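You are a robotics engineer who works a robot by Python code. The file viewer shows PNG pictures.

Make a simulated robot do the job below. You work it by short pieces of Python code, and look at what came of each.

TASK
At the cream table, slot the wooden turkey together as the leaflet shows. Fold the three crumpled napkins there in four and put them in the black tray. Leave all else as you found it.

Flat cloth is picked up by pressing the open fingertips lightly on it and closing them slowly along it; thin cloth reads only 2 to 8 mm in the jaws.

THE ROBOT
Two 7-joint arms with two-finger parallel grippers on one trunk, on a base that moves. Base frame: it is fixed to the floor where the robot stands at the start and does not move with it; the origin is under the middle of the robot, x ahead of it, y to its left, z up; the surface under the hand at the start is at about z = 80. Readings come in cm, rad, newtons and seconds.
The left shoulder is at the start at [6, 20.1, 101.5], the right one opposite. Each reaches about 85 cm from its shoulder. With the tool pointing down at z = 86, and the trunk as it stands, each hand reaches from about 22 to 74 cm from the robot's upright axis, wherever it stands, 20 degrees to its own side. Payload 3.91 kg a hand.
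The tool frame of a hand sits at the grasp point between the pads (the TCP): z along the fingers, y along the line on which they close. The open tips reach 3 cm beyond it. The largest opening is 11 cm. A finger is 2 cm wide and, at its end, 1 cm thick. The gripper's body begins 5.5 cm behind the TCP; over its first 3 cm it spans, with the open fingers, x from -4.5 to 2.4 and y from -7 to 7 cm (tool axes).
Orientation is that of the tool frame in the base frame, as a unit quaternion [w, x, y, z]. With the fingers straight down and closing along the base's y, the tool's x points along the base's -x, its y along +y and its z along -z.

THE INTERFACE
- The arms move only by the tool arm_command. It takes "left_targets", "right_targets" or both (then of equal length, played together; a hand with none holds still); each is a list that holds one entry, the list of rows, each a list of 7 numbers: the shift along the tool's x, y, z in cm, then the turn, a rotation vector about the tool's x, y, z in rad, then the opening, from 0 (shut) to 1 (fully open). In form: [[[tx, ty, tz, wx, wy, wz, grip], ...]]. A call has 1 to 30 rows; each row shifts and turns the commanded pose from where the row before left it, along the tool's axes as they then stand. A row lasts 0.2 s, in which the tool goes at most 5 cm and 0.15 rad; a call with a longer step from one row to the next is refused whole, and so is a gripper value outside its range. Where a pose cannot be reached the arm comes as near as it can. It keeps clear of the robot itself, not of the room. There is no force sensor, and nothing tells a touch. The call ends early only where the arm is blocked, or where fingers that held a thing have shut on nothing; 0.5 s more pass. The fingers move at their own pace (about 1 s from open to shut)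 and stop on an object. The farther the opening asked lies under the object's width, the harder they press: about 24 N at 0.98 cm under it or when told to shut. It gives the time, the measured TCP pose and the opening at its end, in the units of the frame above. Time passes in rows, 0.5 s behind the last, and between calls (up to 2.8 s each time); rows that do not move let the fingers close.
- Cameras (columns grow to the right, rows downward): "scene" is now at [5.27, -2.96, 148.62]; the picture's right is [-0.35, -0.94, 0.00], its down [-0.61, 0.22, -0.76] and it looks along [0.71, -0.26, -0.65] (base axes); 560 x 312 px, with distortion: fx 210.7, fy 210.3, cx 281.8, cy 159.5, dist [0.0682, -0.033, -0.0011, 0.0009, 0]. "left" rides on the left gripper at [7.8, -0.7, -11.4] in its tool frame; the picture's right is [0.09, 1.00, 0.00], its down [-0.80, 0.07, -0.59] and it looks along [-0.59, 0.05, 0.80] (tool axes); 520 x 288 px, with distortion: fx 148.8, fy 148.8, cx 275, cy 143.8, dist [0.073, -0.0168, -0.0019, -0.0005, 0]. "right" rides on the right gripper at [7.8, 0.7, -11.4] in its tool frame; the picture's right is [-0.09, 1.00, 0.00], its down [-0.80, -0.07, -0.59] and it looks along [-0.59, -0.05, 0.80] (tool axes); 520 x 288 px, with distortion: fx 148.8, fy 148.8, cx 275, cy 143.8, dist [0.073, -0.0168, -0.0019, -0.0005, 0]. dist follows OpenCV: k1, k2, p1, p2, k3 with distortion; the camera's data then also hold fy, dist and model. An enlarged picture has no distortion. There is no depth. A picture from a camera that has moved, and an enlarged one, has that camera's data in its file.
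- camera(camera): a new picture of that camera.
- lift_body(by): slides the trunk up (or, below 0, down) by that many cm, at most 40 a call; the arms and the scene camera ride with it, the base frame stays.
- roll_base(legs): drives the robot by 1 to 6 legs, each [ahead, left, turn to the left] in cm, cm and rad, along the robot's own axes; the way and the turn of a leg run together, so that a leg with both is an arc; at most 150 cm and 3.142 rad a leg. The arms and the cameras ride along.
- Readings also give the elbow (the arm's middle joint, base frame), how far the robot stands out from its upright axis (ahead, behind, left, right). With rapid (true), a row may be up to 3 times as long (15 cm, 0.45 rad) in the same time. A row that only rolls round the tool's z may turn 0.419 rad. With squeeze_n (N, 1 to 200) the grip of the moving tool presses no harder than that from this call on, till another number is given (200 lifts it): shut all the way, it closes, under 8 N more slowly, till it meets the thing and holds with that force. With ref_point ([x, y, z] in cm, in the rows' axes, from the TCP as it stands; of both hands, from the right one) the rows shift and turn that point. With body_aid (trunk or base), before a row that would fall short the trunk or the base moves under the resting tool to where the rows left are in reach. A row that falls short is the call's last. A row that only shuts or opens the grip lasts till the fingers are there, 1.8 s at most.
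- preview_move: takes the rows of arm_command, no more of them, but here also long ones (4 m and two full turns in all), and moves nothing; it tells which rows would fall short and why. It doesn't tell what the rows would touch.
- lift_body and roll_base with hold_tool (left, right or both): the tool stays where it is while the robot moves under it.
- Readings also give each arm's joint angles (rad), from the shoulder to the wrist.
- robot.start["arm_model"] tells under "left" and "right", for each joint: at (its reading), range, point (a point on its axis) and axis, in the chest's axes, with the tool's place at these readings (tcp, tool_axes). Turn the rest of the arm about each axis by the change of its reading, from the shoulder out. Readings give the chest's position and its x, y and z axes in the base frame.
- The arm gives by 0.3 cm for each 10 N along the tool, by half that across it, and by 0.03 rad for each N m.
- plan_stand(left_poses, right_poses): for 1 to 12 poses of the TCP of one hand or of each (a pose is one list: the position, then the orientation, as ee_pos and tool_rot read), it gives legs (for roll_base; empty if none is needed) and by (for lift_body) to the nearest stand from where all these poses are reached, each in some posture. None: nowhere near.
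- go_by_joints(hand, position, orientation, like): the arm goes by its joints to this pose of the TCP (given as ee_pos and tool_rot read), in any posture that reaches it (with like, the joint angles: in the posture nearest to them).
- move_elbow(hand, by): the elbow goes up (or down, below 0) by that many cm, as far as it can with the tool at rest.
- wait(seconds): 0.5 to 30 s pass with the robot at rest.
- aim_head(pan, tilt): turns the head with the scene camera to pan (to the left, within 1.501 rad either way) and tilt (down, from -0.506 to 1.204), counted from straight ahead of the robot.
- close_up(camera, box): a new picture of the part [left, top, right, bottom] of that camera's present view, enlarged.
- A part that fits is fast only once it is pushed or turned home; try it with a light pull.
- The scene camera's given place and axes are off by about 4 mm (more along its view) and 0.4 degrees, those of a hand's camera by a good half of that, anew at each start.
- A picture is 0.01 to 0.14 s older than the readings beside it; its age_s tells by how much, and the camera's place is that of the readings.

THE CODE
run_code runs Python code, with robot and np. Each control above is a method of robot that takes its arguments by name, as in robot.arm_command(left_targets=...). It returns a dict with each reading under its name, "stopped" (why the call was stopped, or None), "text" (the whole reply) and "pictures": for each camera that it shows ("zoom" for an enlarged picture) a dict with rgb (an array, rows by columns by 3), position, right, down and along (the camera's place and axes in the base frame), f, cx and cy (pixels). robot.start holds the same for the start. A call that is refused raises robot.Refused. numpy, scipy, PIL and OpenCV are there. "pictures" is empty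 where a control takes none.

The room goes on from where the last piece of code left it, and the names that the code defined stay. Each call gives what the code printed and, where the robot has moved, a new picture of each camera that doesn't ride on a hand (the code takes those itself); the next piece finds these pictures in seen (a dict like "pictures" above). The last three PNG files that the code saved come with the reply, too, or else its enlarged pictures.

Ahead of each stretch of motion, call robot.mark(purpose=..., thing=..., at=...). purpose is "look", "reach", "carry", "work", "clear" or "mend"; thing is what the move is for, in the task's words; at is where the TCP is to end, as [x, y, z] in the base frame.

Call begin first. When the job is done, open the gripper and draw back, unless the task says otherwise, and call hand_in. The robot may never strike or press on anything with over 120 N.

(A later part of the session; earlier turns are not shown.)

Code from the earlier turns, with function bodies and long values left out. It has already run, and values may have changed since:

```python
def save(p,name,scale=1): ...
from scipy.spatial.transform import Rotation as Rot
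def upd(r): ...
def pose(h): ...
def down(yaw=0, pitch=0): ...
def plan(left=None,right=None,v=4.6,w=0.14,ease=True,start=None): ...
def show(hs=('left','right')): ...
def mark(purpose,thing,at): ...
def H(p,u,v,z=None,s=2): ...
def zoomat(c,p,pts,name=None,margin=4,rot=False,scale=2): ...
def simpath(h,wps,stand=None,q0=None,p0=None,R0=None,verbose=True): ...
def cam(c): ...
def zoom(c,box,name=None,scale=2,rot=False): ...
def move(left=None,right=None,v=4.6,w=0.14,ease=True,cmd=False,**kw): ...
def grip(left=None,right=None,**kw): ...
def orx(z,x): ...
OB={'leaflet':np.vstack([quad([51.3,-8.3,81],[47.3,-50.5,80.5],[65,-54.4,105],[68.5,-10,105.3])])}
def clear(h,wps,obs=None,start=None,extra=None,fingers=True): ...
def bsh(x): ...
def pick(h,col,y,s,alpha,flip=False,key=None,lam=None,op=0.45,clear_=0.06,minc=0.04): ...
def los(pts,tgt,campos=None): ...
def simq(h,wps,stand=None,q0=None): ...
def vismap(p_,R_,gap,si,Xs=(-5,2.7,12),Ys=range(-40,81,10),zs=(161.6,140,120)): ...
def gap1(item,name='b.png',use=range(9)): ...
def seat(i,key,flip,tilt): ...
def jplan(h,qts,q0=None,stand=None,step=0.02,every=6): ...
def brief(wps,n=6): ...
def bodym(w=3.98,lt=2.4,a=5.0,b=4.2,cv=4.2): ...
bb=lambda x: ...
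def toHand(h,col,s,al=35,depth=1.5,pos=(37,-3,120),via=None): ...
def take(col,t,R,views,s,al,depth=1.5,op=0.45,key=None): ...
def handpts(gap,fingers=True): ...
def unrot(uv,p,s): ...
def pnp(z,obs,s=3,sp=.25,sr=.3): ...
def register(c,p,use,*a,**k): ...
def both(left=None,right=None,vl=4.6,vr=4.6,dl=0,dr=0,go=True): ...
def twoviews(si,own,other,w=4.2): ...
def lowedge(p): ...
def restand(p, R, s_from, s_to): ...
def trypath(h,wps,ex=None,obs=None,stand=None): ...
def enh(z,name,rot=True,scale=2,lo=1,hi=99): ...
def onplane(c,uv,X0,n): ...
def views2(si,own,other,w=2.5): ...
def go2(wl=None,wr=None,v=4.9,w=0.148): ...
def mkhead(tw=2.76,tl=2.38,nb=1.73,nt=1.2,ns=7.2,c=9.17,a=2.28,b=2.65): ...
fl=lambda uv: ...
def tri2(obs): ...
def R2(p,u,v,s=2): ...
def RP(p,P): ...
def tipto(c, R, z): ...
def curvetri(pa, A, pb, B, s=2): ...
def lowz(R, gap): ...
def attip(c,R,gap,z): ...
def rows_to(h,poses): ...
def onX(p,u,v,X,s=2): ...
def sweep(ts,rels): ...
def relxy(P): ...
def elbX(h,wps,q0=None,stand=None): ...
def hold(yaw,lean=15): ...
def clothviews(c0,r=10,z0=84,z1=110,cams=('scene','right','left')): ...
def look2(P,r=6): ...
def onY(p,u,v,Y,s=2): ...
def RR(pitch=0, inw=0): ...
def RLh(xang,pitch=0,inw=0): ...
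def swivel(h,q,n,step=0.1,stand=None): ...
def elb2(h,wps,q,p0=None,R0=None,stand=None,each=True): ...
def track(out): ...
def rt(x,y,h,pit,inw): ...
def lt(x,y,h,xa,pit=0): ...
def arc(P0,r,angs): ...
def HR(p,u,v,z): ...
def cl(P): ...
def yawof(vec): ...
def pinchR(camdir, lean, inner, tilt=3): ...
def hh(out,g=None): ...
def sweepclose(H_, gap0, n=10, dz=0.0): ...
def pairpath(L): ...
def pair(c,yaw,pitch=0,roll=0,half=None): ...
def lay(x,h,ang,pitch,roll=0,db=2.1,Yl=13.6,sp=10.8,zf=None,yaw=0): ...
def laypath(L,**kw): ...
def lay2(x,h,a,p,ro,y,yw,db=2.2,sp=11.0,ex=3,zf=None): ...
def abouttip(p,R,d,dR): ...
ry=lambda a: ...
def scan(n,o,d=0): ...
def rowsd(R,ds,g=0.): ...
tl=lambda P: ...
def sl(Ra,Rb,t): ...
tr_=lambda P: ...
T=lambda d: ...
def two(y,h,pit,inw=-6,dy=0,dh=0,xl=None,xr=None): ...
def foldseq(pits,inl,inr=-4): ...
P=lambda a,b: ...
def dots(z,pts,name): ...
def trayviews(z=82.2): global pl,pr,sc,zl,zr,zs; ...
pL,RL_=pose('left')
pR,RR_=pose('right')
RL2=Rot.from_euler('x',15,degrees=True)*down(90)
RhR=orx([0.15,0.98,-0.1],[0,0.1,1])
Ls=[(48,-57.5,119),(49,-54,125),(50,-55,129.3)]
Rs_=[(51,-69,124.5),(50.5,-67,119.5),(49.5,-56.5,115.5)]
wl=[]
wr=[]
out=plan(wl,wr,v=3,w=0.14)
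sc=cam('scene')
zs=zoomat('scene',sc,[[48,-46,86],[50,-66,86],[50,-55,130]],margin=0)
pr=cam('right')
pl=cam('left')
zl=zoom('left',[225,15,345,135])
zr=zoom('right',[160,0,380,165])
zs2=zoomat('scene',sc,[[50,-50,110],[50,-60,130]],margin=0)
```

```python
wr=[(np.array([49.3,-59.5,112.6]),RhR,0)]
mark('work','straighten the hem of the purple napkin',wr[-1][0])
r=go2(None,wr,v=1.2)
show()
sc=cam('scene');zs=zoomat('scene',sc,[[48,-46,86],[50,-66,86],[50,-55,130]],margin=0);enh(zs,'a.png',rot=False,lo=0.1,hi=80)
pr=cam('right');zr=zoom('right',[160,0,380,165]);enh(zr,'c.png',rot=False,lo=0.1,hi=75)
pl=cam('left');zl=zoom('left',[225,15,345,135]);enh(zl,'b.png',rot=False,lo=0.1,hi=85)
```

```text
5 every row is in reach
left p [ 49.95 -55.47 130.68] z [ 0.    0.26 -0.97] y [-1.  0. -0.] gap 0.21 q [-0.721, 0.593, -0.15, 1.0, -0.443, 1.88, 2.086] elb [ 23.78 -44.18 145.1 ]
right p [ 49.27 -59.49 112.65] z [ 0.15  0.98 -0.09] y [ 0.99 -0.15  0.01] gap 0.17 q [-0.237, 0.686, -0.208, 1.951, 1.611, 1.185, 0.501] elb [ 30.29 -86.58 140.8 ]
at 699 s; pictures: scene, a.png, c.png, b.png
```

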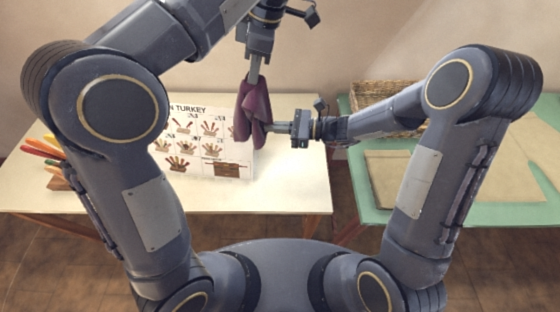

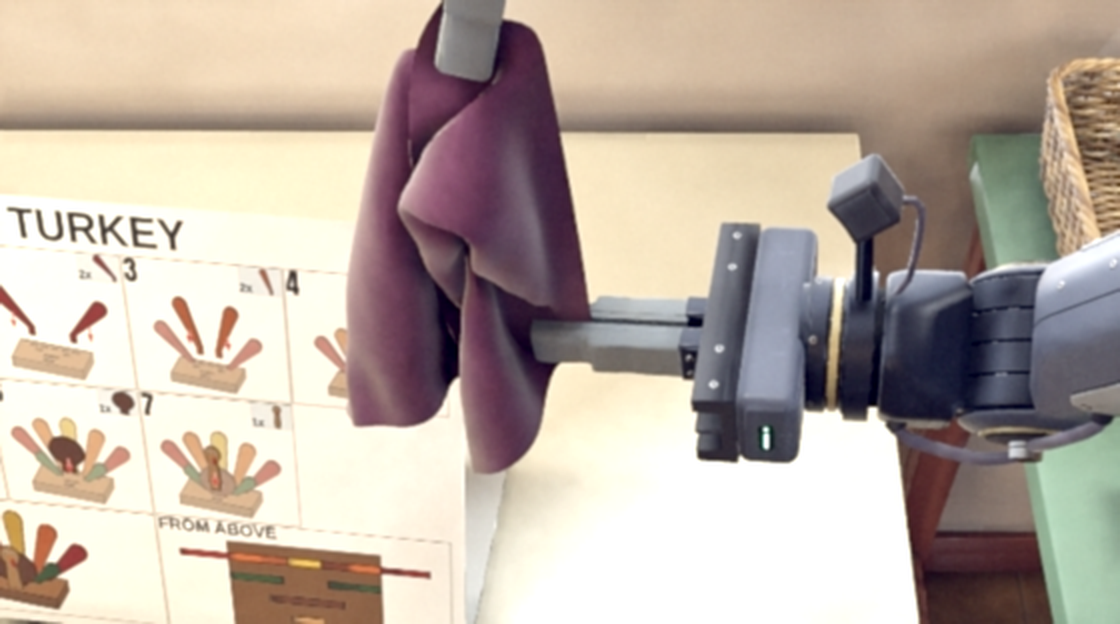

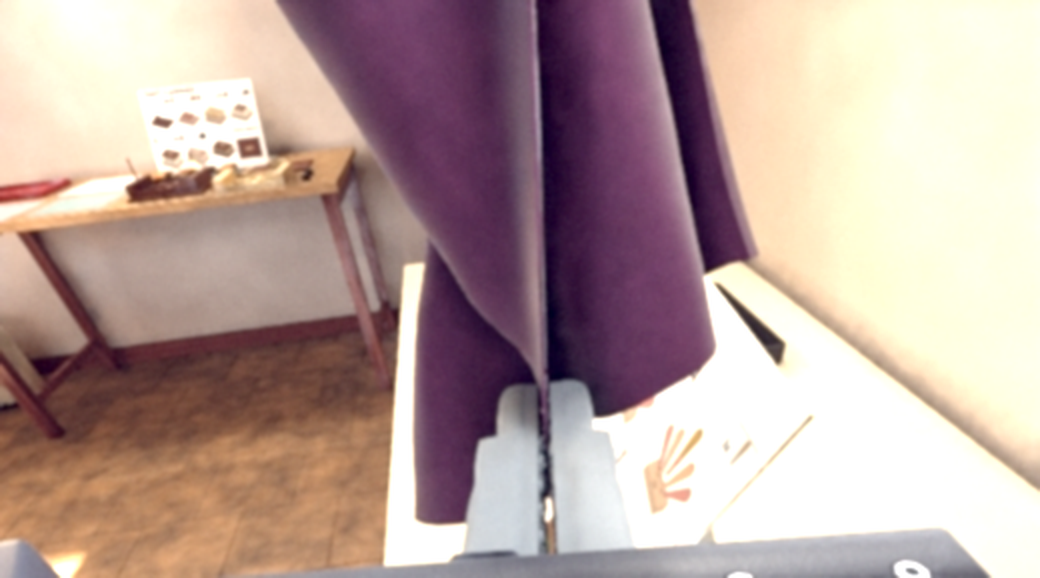

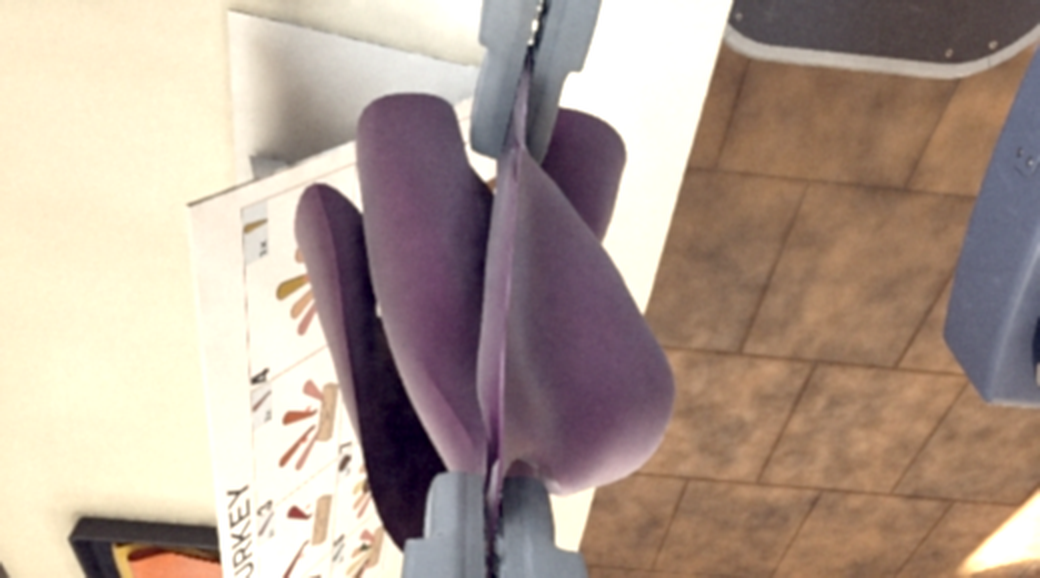

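```python
Ls=[(49,-54,125),(48,-57,119)];Rs_=[(50.5,-67,119.5),(51,-69,124.5)]
wl=[];wr=[]
for i,(ta,tb_) in enumerate(((0.5,0.8),(0.15,0.4))):
    Ra=sl(RL_,RL2,ta);Rb=sl(RR_,RhR,tb_)
    wl.append((np.array(Ls[i])-Ra.apply([0,0,1.5]),Ra,0));wr.append((np.array(Rs_[i])-Rb.apply([0,0,1.5]),Rb,0))
wl.append((pL+[-0.3,0.3,0.1],RL_,0));wr.append((pR,RR_,0))
out=plan(wl,wr,v=3,w=0.14);hh(out)
mark('mend','free the extra fold of the purple napkin from the left fingers',wl[-1][0])
r=move(wl,wr,v=3,w=0.14)
show()
pl=cam('left');zl=zoom('left',[225,70,335,160]);enh(zl,'b.png',rot=False,lo=0.1,hi=85)
sc=cam('scene');zs=zoomat('scene',sc,[[48,-58,92],[52,-74,92],[51,-67,130]],margin=0);enh(zs,'a.png',rot=False,lo=0.1,hi=80)
pr=cam('right');zr=zoom('right',[230,20,370,130]);enh(zr,'c.png',rot=False,lo=0.1,hi=85)
```

```text
hand to hand (np.float64(8.8), 8)
right off by [ 0.06  0.27 -0.11]
left p [ 48.07 -61.46 113.37] z [ 0.14 -0.91 -0.38] y [-0.94 -0.25  0.23] gap 0.21 q [-0.033, 0.473, 0.066, 1.97, 1.176, 0.84, 1.141] elb [ 25.02 -32.2  142.9 ]
right p [ 50.99 -66.83 128.81] z [ 0.   -0.01 -1.  ] y [-0.    1.   -0.01] gap 0.17 q [-0.78, 0.579, -0.377, 1.051, -0.124, 1.702, 0.436] elb [ 22.63 -79.79 145.5 ]
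at 707 s; pictures: scene, b.png, a.png, c.png
```

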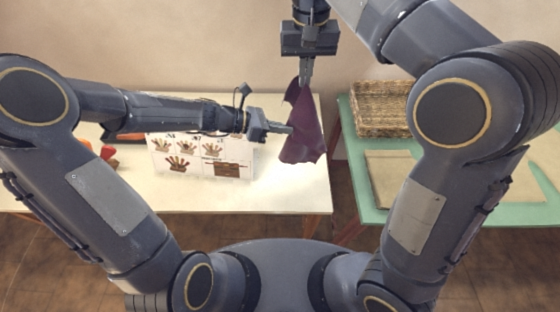

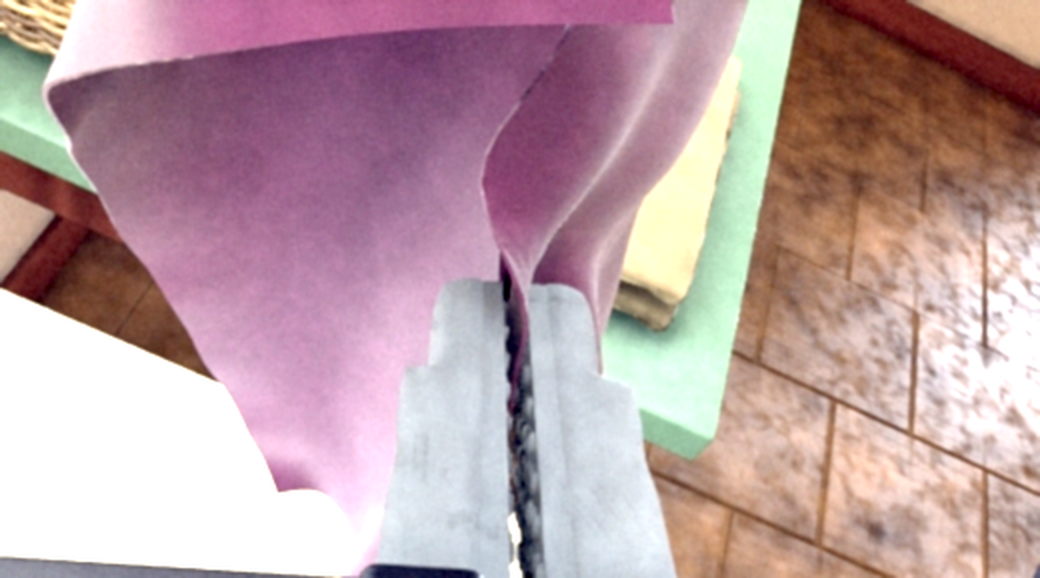

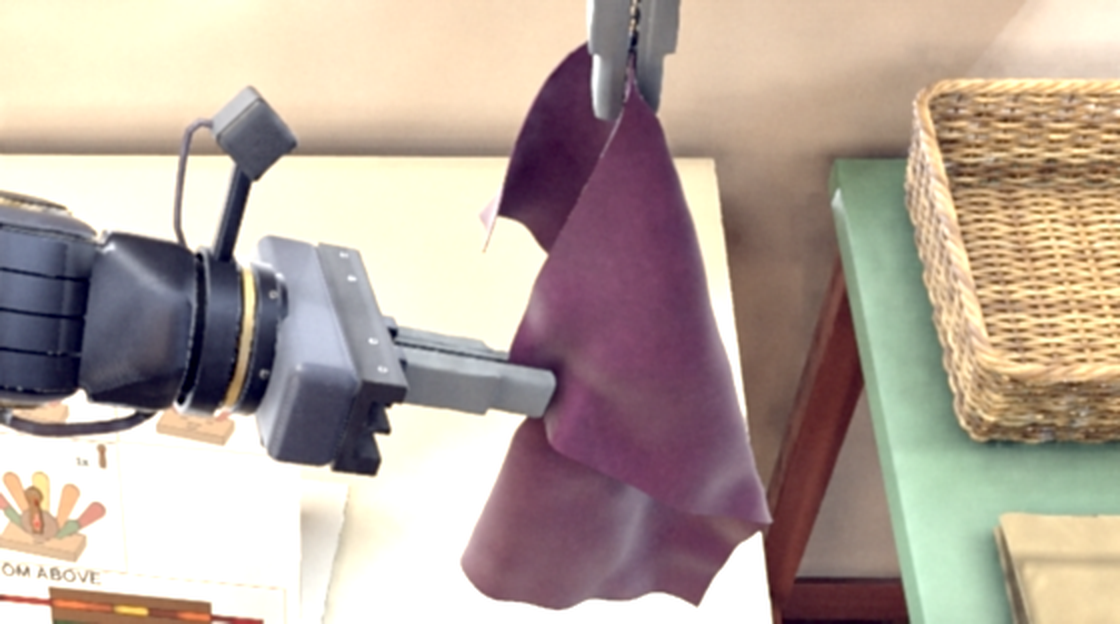

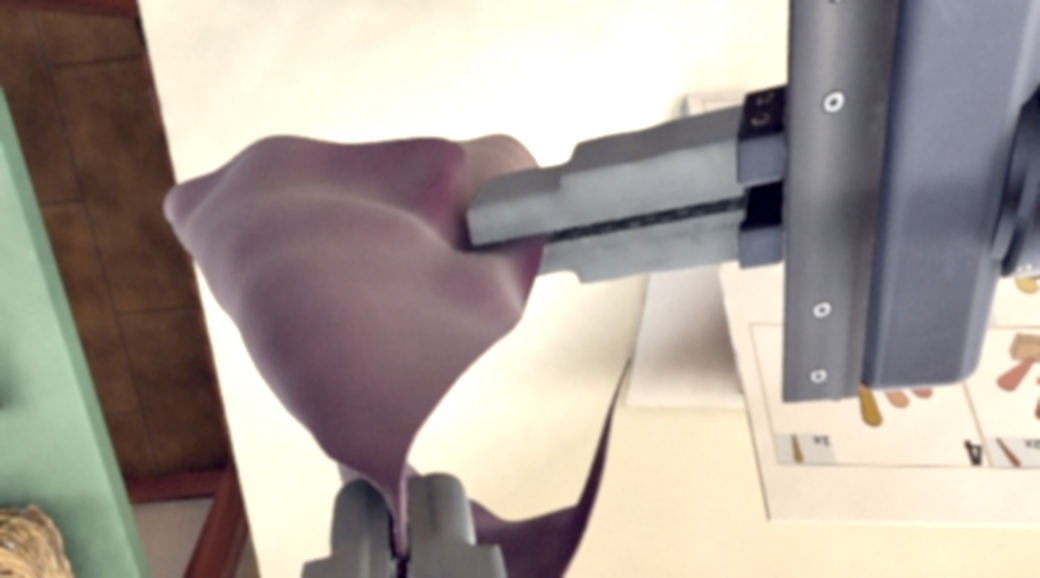

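```python
r=grip(2.4/11,None)
upd(robot.wait(seconds=0.5))
pl=cam('left');zl=zoom('left',[225,70,335,160]);enh(zl,'b.png',rot=False,lo=0.1,hi=85)
sc=cam('scene');zs=zoomat('scene',sc,[[48,-58,104],[49,-66,120]],margin=0);enh(zs,'a.png',rot=False,lo=0.1,hi=80)
pr=cam('right');zr=zoom('right',[250,20,370,110]);enh(zr,'c.png',rot=False,lo=0.1,hi=85)
```

```text
gaps 2.42 0.17
at 709 s; pictures: scene, b.png, a.png, c.png
```

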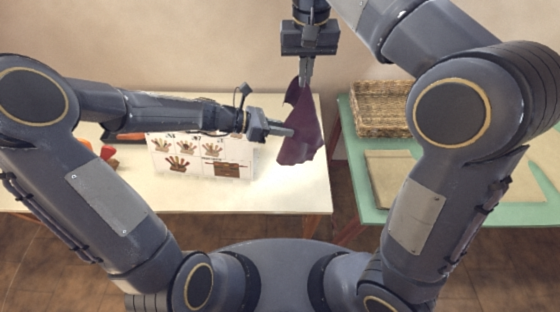

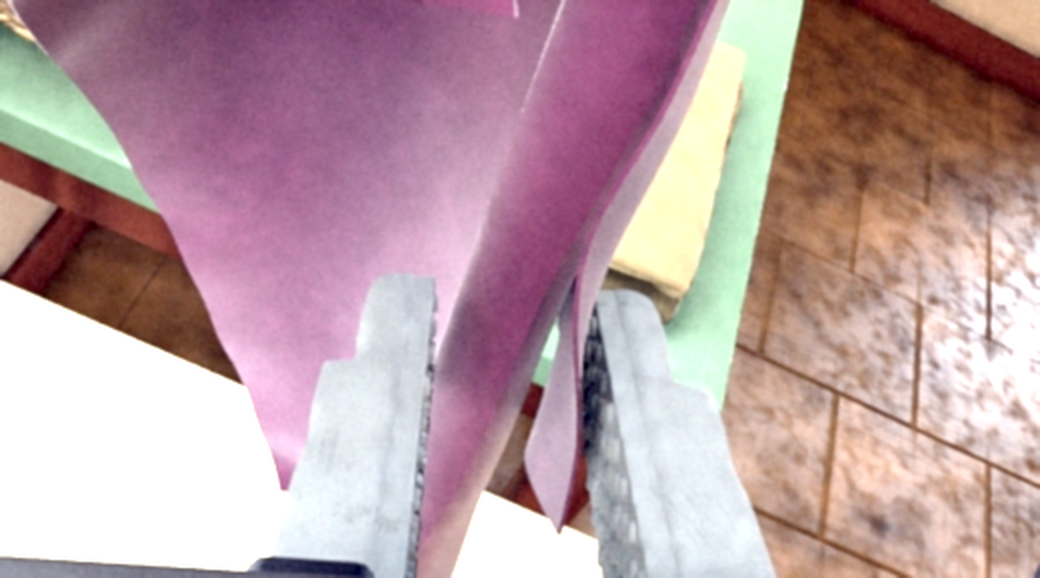

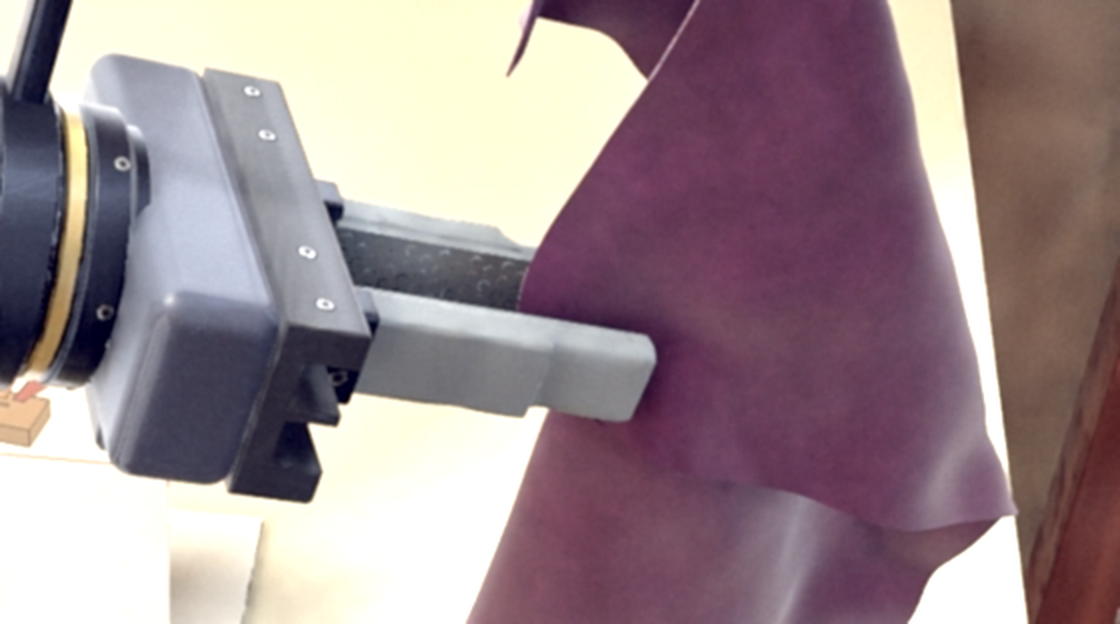

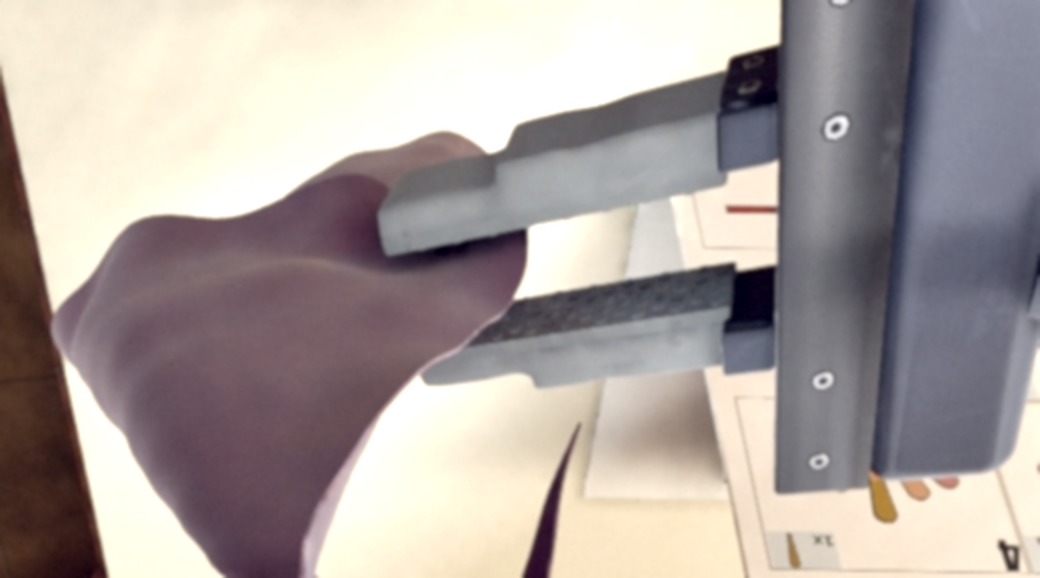

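```python
pL,RL_=pose('left');tl=lambda P:RL_.inv().apply(np.array(P)-pL).round(2)
cr=curvetri(zl,[(525,110),(480,250),(455,315),(437,370),(425,500)],zs,[(700,10),(655,130),(600,280),(550,410),(510,520),(470,620)]);print(tl(cr))
hm=curvetri(zl,[(640,150),(595,220),(578,280),(578,400),(572,500),(560,530)],zs,[(650,80),(600,155),(560,212),(530,265),(520,312),(515,360),(515,400)]);print(tl(hm))
hm=curvetri(zl,[(640,150),(595,220),(578,280),(578,400),(572,500),(560,530)],zr,[(330,490),(380,415),(425,370),(470,340),(510,305),(527,260),(525,225),(520,180)]);print(tl(hm))
```

```text
(525, 110) [ 49.81 -64.17 116.23] [0.01, 0.01] [637. 180.]
(480, 250) [ 49.59 -63.64 114.12] [0.01, 0.01] [612. 248.]
(455, 315) [ 49.52 -63.36 112.9 ] [0.01, 0.01] [598. 285.]
(437, 370) [ 49.41 -63.07 111.81] [0.01, 0.01] [586. 317.]
(425, 500) [ 48.64 -62.24 109.26] [0.01, 0.01] [552. 405.]
[[ 4.01 -0.26  1.62]
 [ 1.89 -0.67  1.93]
 [ 0.68 -0.96  2.15]
 [-0.41 -1.18  2.3 ]
 [-3.2  -1.25  2.43]]
(640, 150) [ 48.45 -62.77 117.48] [0.0, 0.0] [580. 184.]
(595, 220) [ 48.54 -62.4  116.61] [0.0, 0.0] [563. 208.]
(578, 280) [ 48.39 -62.07 115.94] [0.01, 0.01] [549. 232.]
(578, 400) [ 47.65 -61.49 114.54] [0.0, 0.0] [523. 297.]
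(572, 500) [ 46.86 -61.3  112.58] [0.0, 0.0] [515. 376.]
(560, 530) [ 46.73 -61.27 111.78] [0.04, 0.04] [515. 400.]
[[ 4.24  0.97 -0.33]
 [ 3.37  0.59 -0.32]
 [ 2.62  0.49 -0.37]
 [ 0.94  0.72 -0.46]
 [-1.11  0.96  0.02]
 [-1.87  0.89  0.29]]
(640, 150) [ 48.39 -63.2  117.17] [0.01, 0.01] [482. 329.]
(595, 220) [ 48.47 -62.88 116.2 ] [0.0, 0.0] [491. 322.]
(578, 280) [ 48.33 -62.42 115.59] [0.0, 0.0] [508. 307.]
(578, 400) [ 47.57 -61.79 114.18] [0.0, 0.0] [527. 255.]
(572, 500) [ 46.77 -61.57 112.18] [0.01, 0.01] [523. 204.]
(560, 530) [ 46.62 -61.47 111.4 ] [0.01, 0.01] [521. 193.]
[[ 4.09  1.05  0.17]
 [ 3.14  0.67  0.27]
 [ 2.41  0.55  0.07]
 [ 0.7   0.79 -0.06]
 [-1.4   1.02  0.41]
 [-2.17  0.95  0.61]]
at 709 s; pictures: none, as the robot has not moved
```

```python
T=lambda d:pL+RL_.apply(d)
wl=[(T([-0.2,0.1,-1.2]),RL_,2.4/11),(T([-0.3,0.8,-1.2]),RL_,1.3/11)]
mark('mend','take the corner of the purple napkin alone',T([-0.3,0.8,-0.6]))
r=move(wl,None,v=0.35,ease=False)
r=move([(T([-0.3,0.9,-0.65]),RL_,1.3/11)],None,v=0.35,ease=False)
pl=cam('left');zl=zoom('left',[225,70,335,160]);enh(zl,'b.png',rot=False,lo=0.1,hi=85)
pr=cam('right');zr=zoom('right',[250,20,370,110]);enh(zr,'c.png',rot=False,lo=0.1,hi=85)
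show(['left'])
```

```text
left p [ 47.08 -60.86 113.49] z [ 0.15 -0.91 -0.39] y [-0.94 -0.25  0.23] gap 1.33 q [-0.026, 0.442, 0.063, 2.005, 1.173, 0.841, 1.133] elb [ 24.02 -31.86 143.3 ]
at 713 s; pictures: scene, b.png, c.png
```

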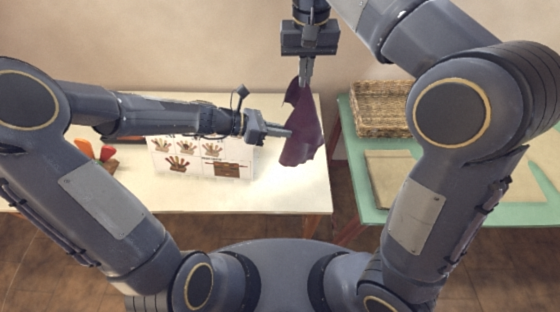

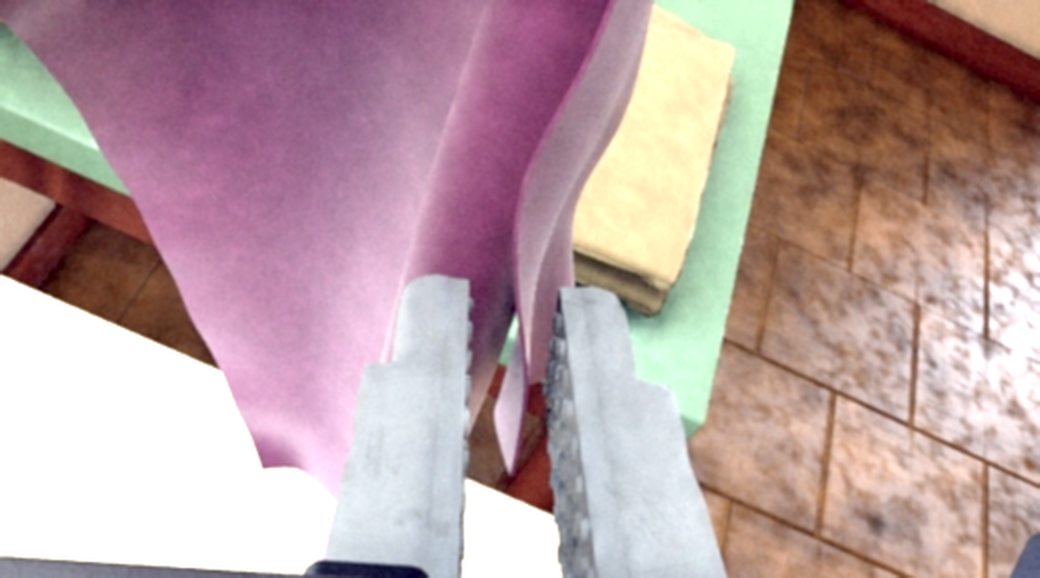

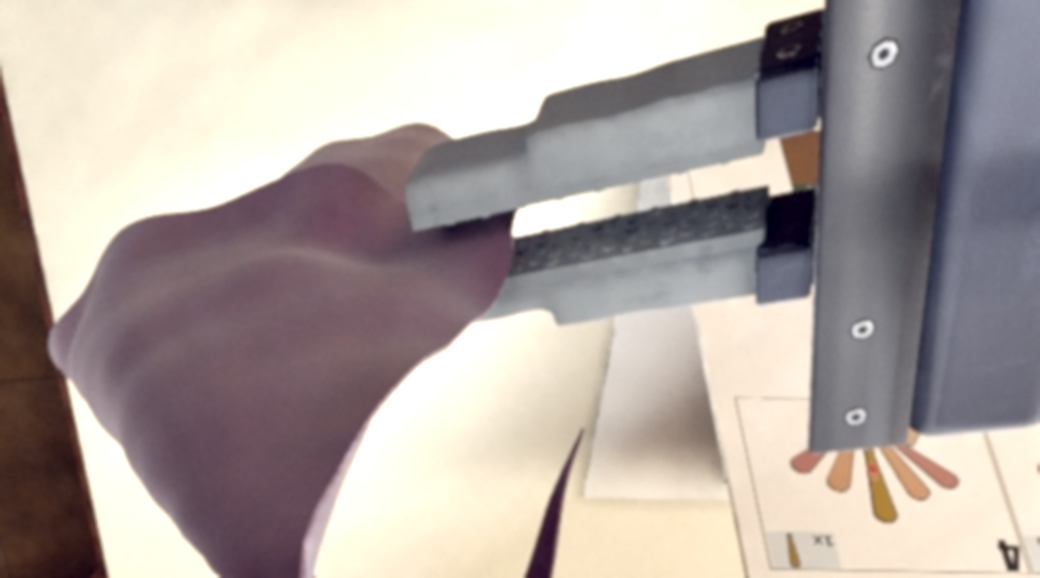

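```python
pL,RL_=pose('left')
r=move([(T([0,0.1,0.35]),RL_,1.3/11),(T([0,0.25,0.4]),RL_,0)],None,v=0.25,ease=False)
r=upd(robot.wait(seconds=0.5))
show(['left'])
pl=cam('left');zl=zoom('left',[225,70,335,160]);enh(zl,'b.png',rot=False,lo=0.1,hi=85)
```

```text
left p [ 46.96 -61.37 113.44] z [ 0.14 -0.91 -0.39] y [-0.94 -0.25  0.23] gap 0.17 q [-0.033, 0.445, 0.07, 2.009, 1.185, 0.829, 1.129] elb [ 24.09 -32.05 143.3 ]
at 715 s; pictures: scene, b.png
```

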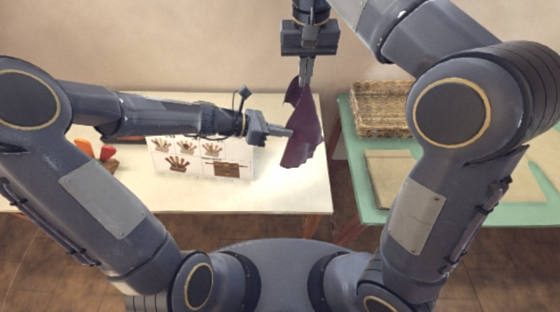

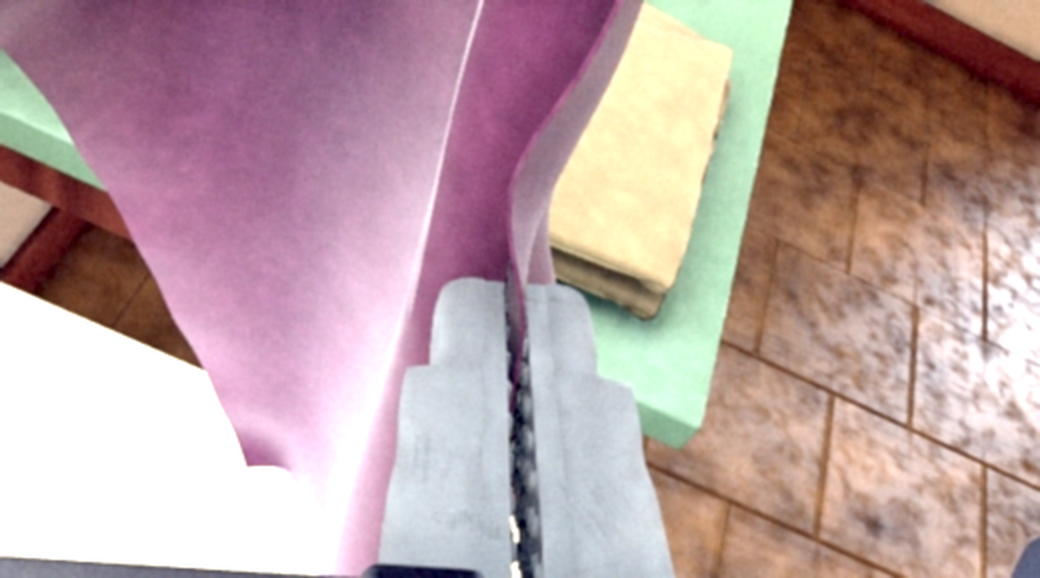

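```python
pL,RL_=pose('left');pR,RR_=pose('right')
Ls=[(47.5,-57.5,119),(49,-54,125),(50,-55,129.3)];Rs_=[(51,-69.5,124.5),(50.5,-67.5,118.5),(49.5,-57,113.0)]
wl=[];wr=[]
for i,(ta,tb_) in enumerate(((0.15,0.4),(0.5,0.8),(1,1))):
    Ra=sl(RL_,RL2,ta);Rb=sl(RR_,RhR,tb_)
    wl.append((np.array(Ls[i])-Ra.apply([0,0,1.5]),Ra,0));wr.append((np.array(Rs_[i])-Rb.apply([0,0,1.5]),Rb,0));print(np.linalg.norm(np.array(Ls[i])-Rs_[i]))
hh(plan(wl,wr,v=3,w=0.14))
mark('work','hang the purple napkin from its corner',wl[-1][0])
r=move(wl,wr,v=3,w=0.14)
show()
sc=cam('scene');zs=zoomat('scene',sc,[[48,-46,86],[50,-66,86],[50,-55,130]],margin=0);enh(zs,'a.png',rot=False,lo=0.1,hi=80)
pr=cam('right');zr=zoom('right',[160,0,380,165]);enh(zr,'c.png',rot=False,lo=0.1,hi=75)
pl=cam('left');zl=zoom('left',[205,0,365,135]);enh(zl,'b.png',rot=False,lo=0.1,hi=85)
```

```text
13.656500283747663
15.058220346375597
16.42985088185527
hand to hand (np.float64(9.0), 8)
left p [ 49.99 -55.54 130.75] z [ 0.    0.26 -0.96] y [-1. -0. -0.] gap 0.17 q [-0.714, 0.599, -0.134, 0.99, -0.452, 1.89, 2.089] elb [ 24.   -44.19 145.  ]
right p [ 49.33 -58.5  113.16] z [ 0.15  0.98 -0.09] y [ 0.99 -0.15  0.02] gap 0.17 q [-0.244, 0.681, -0.18, 1.946, 1.623, 1.155, 0.51] elb [ 30.16 -86.53 140.9 ]
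at 722 s; pictures: scene, a.png, c.png, b.png
```

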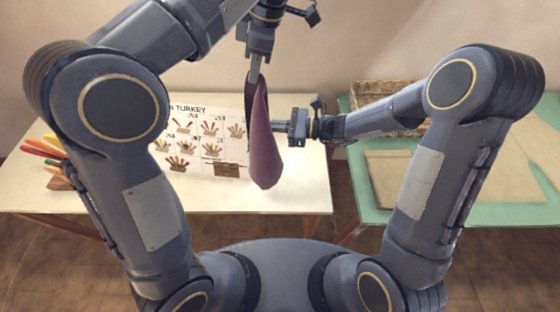

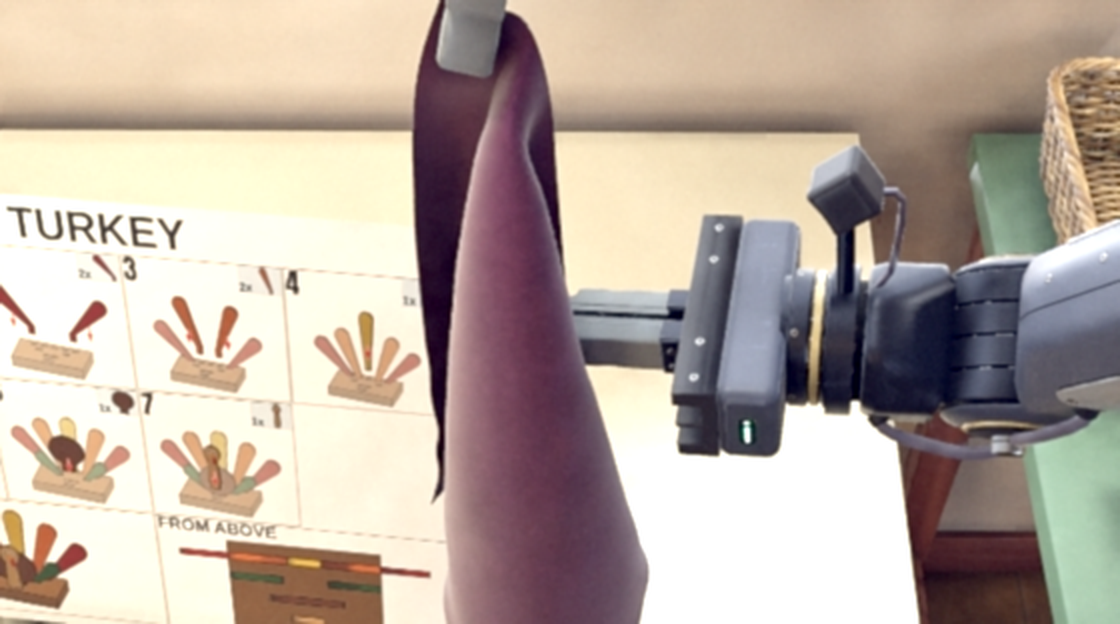

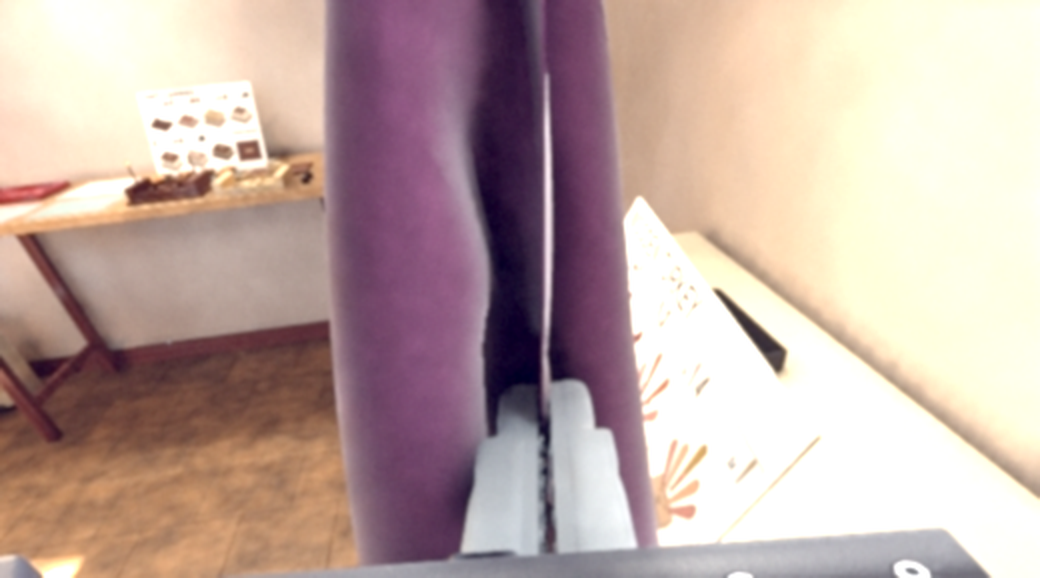

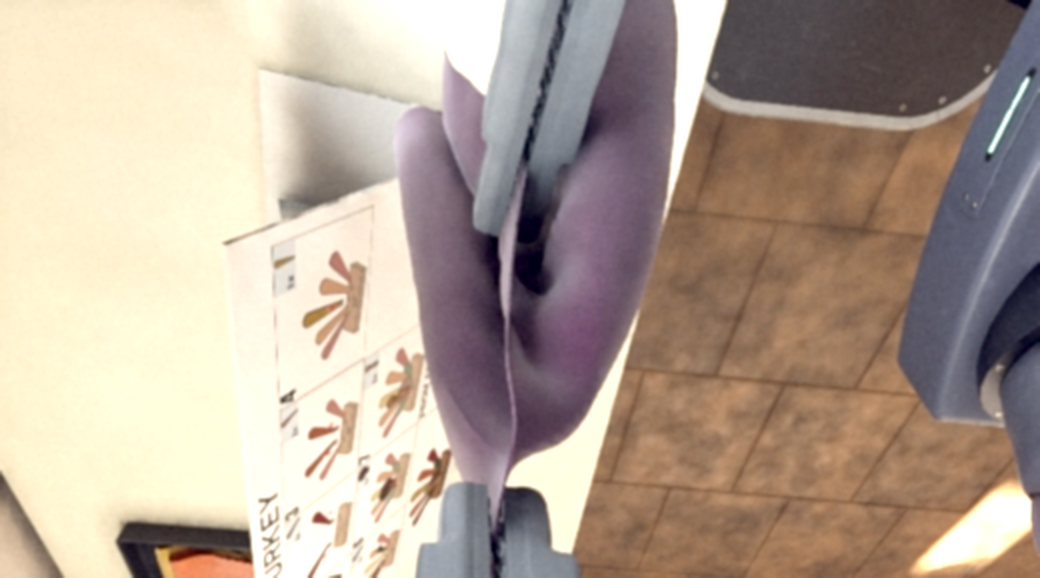

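```python
for z_ in(98,100,102): print(H(zl,445,50,z_))
g=1.3/11
wr=[(np.array([49.4,-58.3,112.6]),RhR,g),(np.array([49.6,-58.3,110]),RhR,g),(np.array([50.2,-58.6,105.5]),RhR,g)]
mark('reach','corner of the purple napkin along its hem',wr[-1][0])
r=grip(None,g)
r=go2(None,wr,v=1.2)
show(['right'])
pr=cam('right');zr=zoom('right',[200,60,360,165]);enh(zr,'c.png',rot=False,lo=0.1,hi=75)
pl=cam('left');zl=zoom('left',[215,0,345,90]);enh(zl,'b.png',rot=False,lo=0.1,hi=85)
sc=cam('scene');zs=zoomat('scene',sc,[[48,-50,96],[50,-66,96],[50,-55,116]],margin=0);enh(zs,'a.png',rot=False,lo=0.1,hi=80)
```

```text
[ 52.8  -57.14  98.  ]
[ 52.71 -57.56 100.  ]
[ 52.63 -57.98 102.  ]
gaps 0.17 1.29
8 every row is in reach
right p [ 50.24 -58.58 105.48] z [ 0.15  0.98 -0.1 ] y [ 0.99 -0.15  0.01] gap 1.29 q [-0.178, 0.897, -0.19, 1.885, 1.655, 1.218, 0.346] elb [ 35.55 -85.18 135.9 ]
at 727 s; pictures: scene, c.png, b.png, a.png
```

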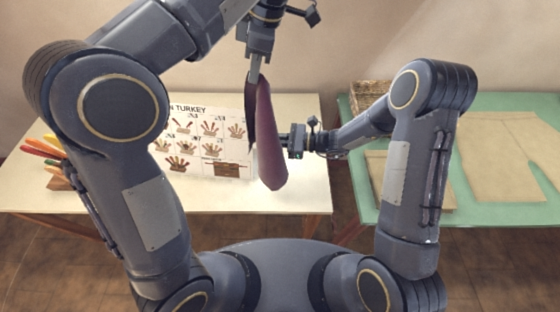

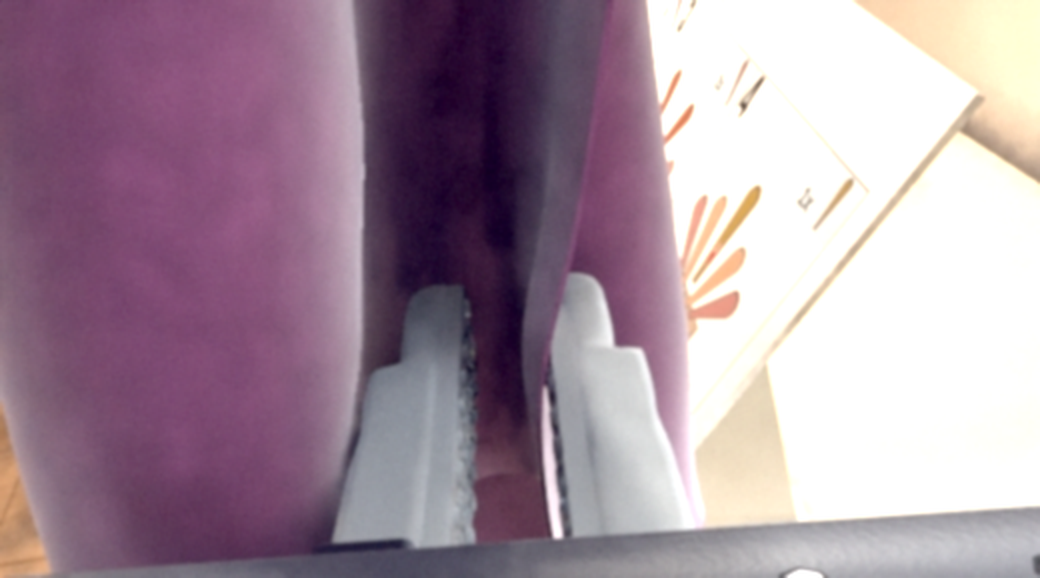

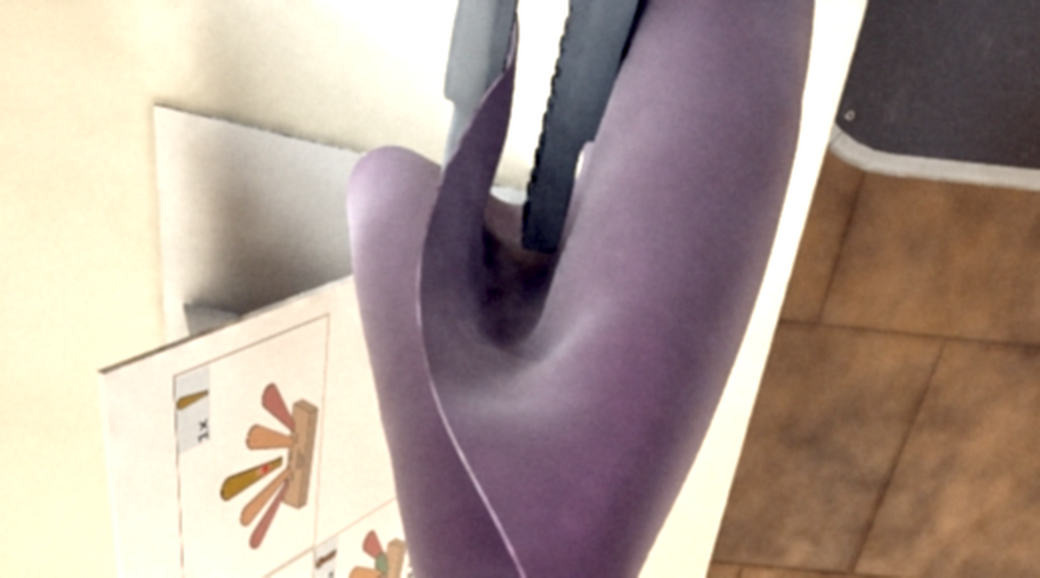

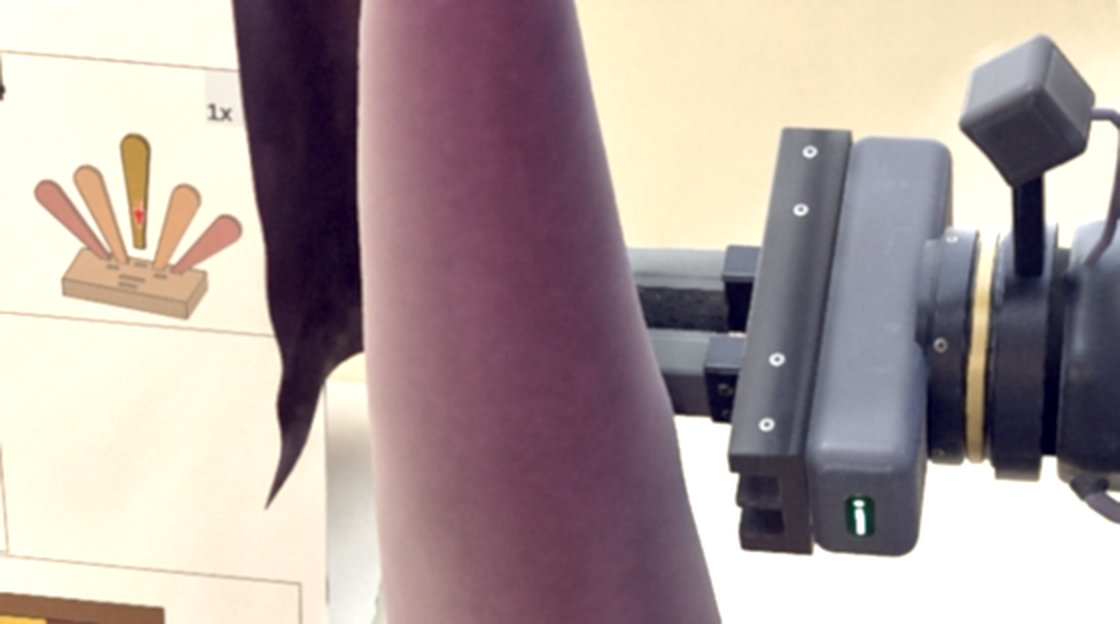

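```python
pR,RR_=pose('right')
h_=curvetri(zr,[(610,10),(585,180),(565,290),(545,370),(542,450),(550,530)],zl,[(425,350),(418,280),(430,210),(455,150),(485,100),(510,65),(516,30)]);print(tr_(h_))
wr=[(np.array([51.0,-59.3,102.3]),RhR,g)]
r=go2(None,wr,v=1.0)
show(['right'])
pr=cam('right');zr=zoom('right',[220,80,340,165]);enh(zr,'c.png',rot=False,lo=0.1,hi=85)
pl=cam('left');zl=zoom('left',[230,0,330,56]);enh(zl,'b.png',rot=False,lo=0.1,hi=85)
```

```text
(610, 10) [ 52.55 -55.52 110.55] [0.0, 0.0] [419. 289.]
(585, 180) [ 52.63 -53.57 107.07] [0.0, 0.0] [422. 316.]
(565, 290) [ 52.69 -51.25 103.26] [0.0, 0.0] [425. 346.]
(545, 370) [ 50.65 -59.38 107.01] [0.01, 0.01] [509.  66.]
(542, 450) [ 50.62 -59.01 105.17] [0.02, 0.02] [509.  66.]
(550, 530) [ 50.82 -58.18 102.36] [0.0, 0.0] [501.  77.]
[[ 5.34  1.91  2.86]
 [ 2.07  1.65  5.12]
 [-1.5   1.32  7.79]
 [ 1.44  0.54 -0.88]
 [-0.35  0.43 -0.34]
 [-3.07  0.47  0.77]]
5 every row is in reach
right p [ 51.01 -59.32 102.33] z [ 0.15  0.98 -0.11] y [ 0.99 -0.15  0.01] gap 1.29 q [-0.134, 0.981, -0.194, 1.833, 1.639, 1.237, 0.309] elb [ 37.39 -85.18 133.4 ]
at 729 s; pictures: scene, c.png, b.png
```

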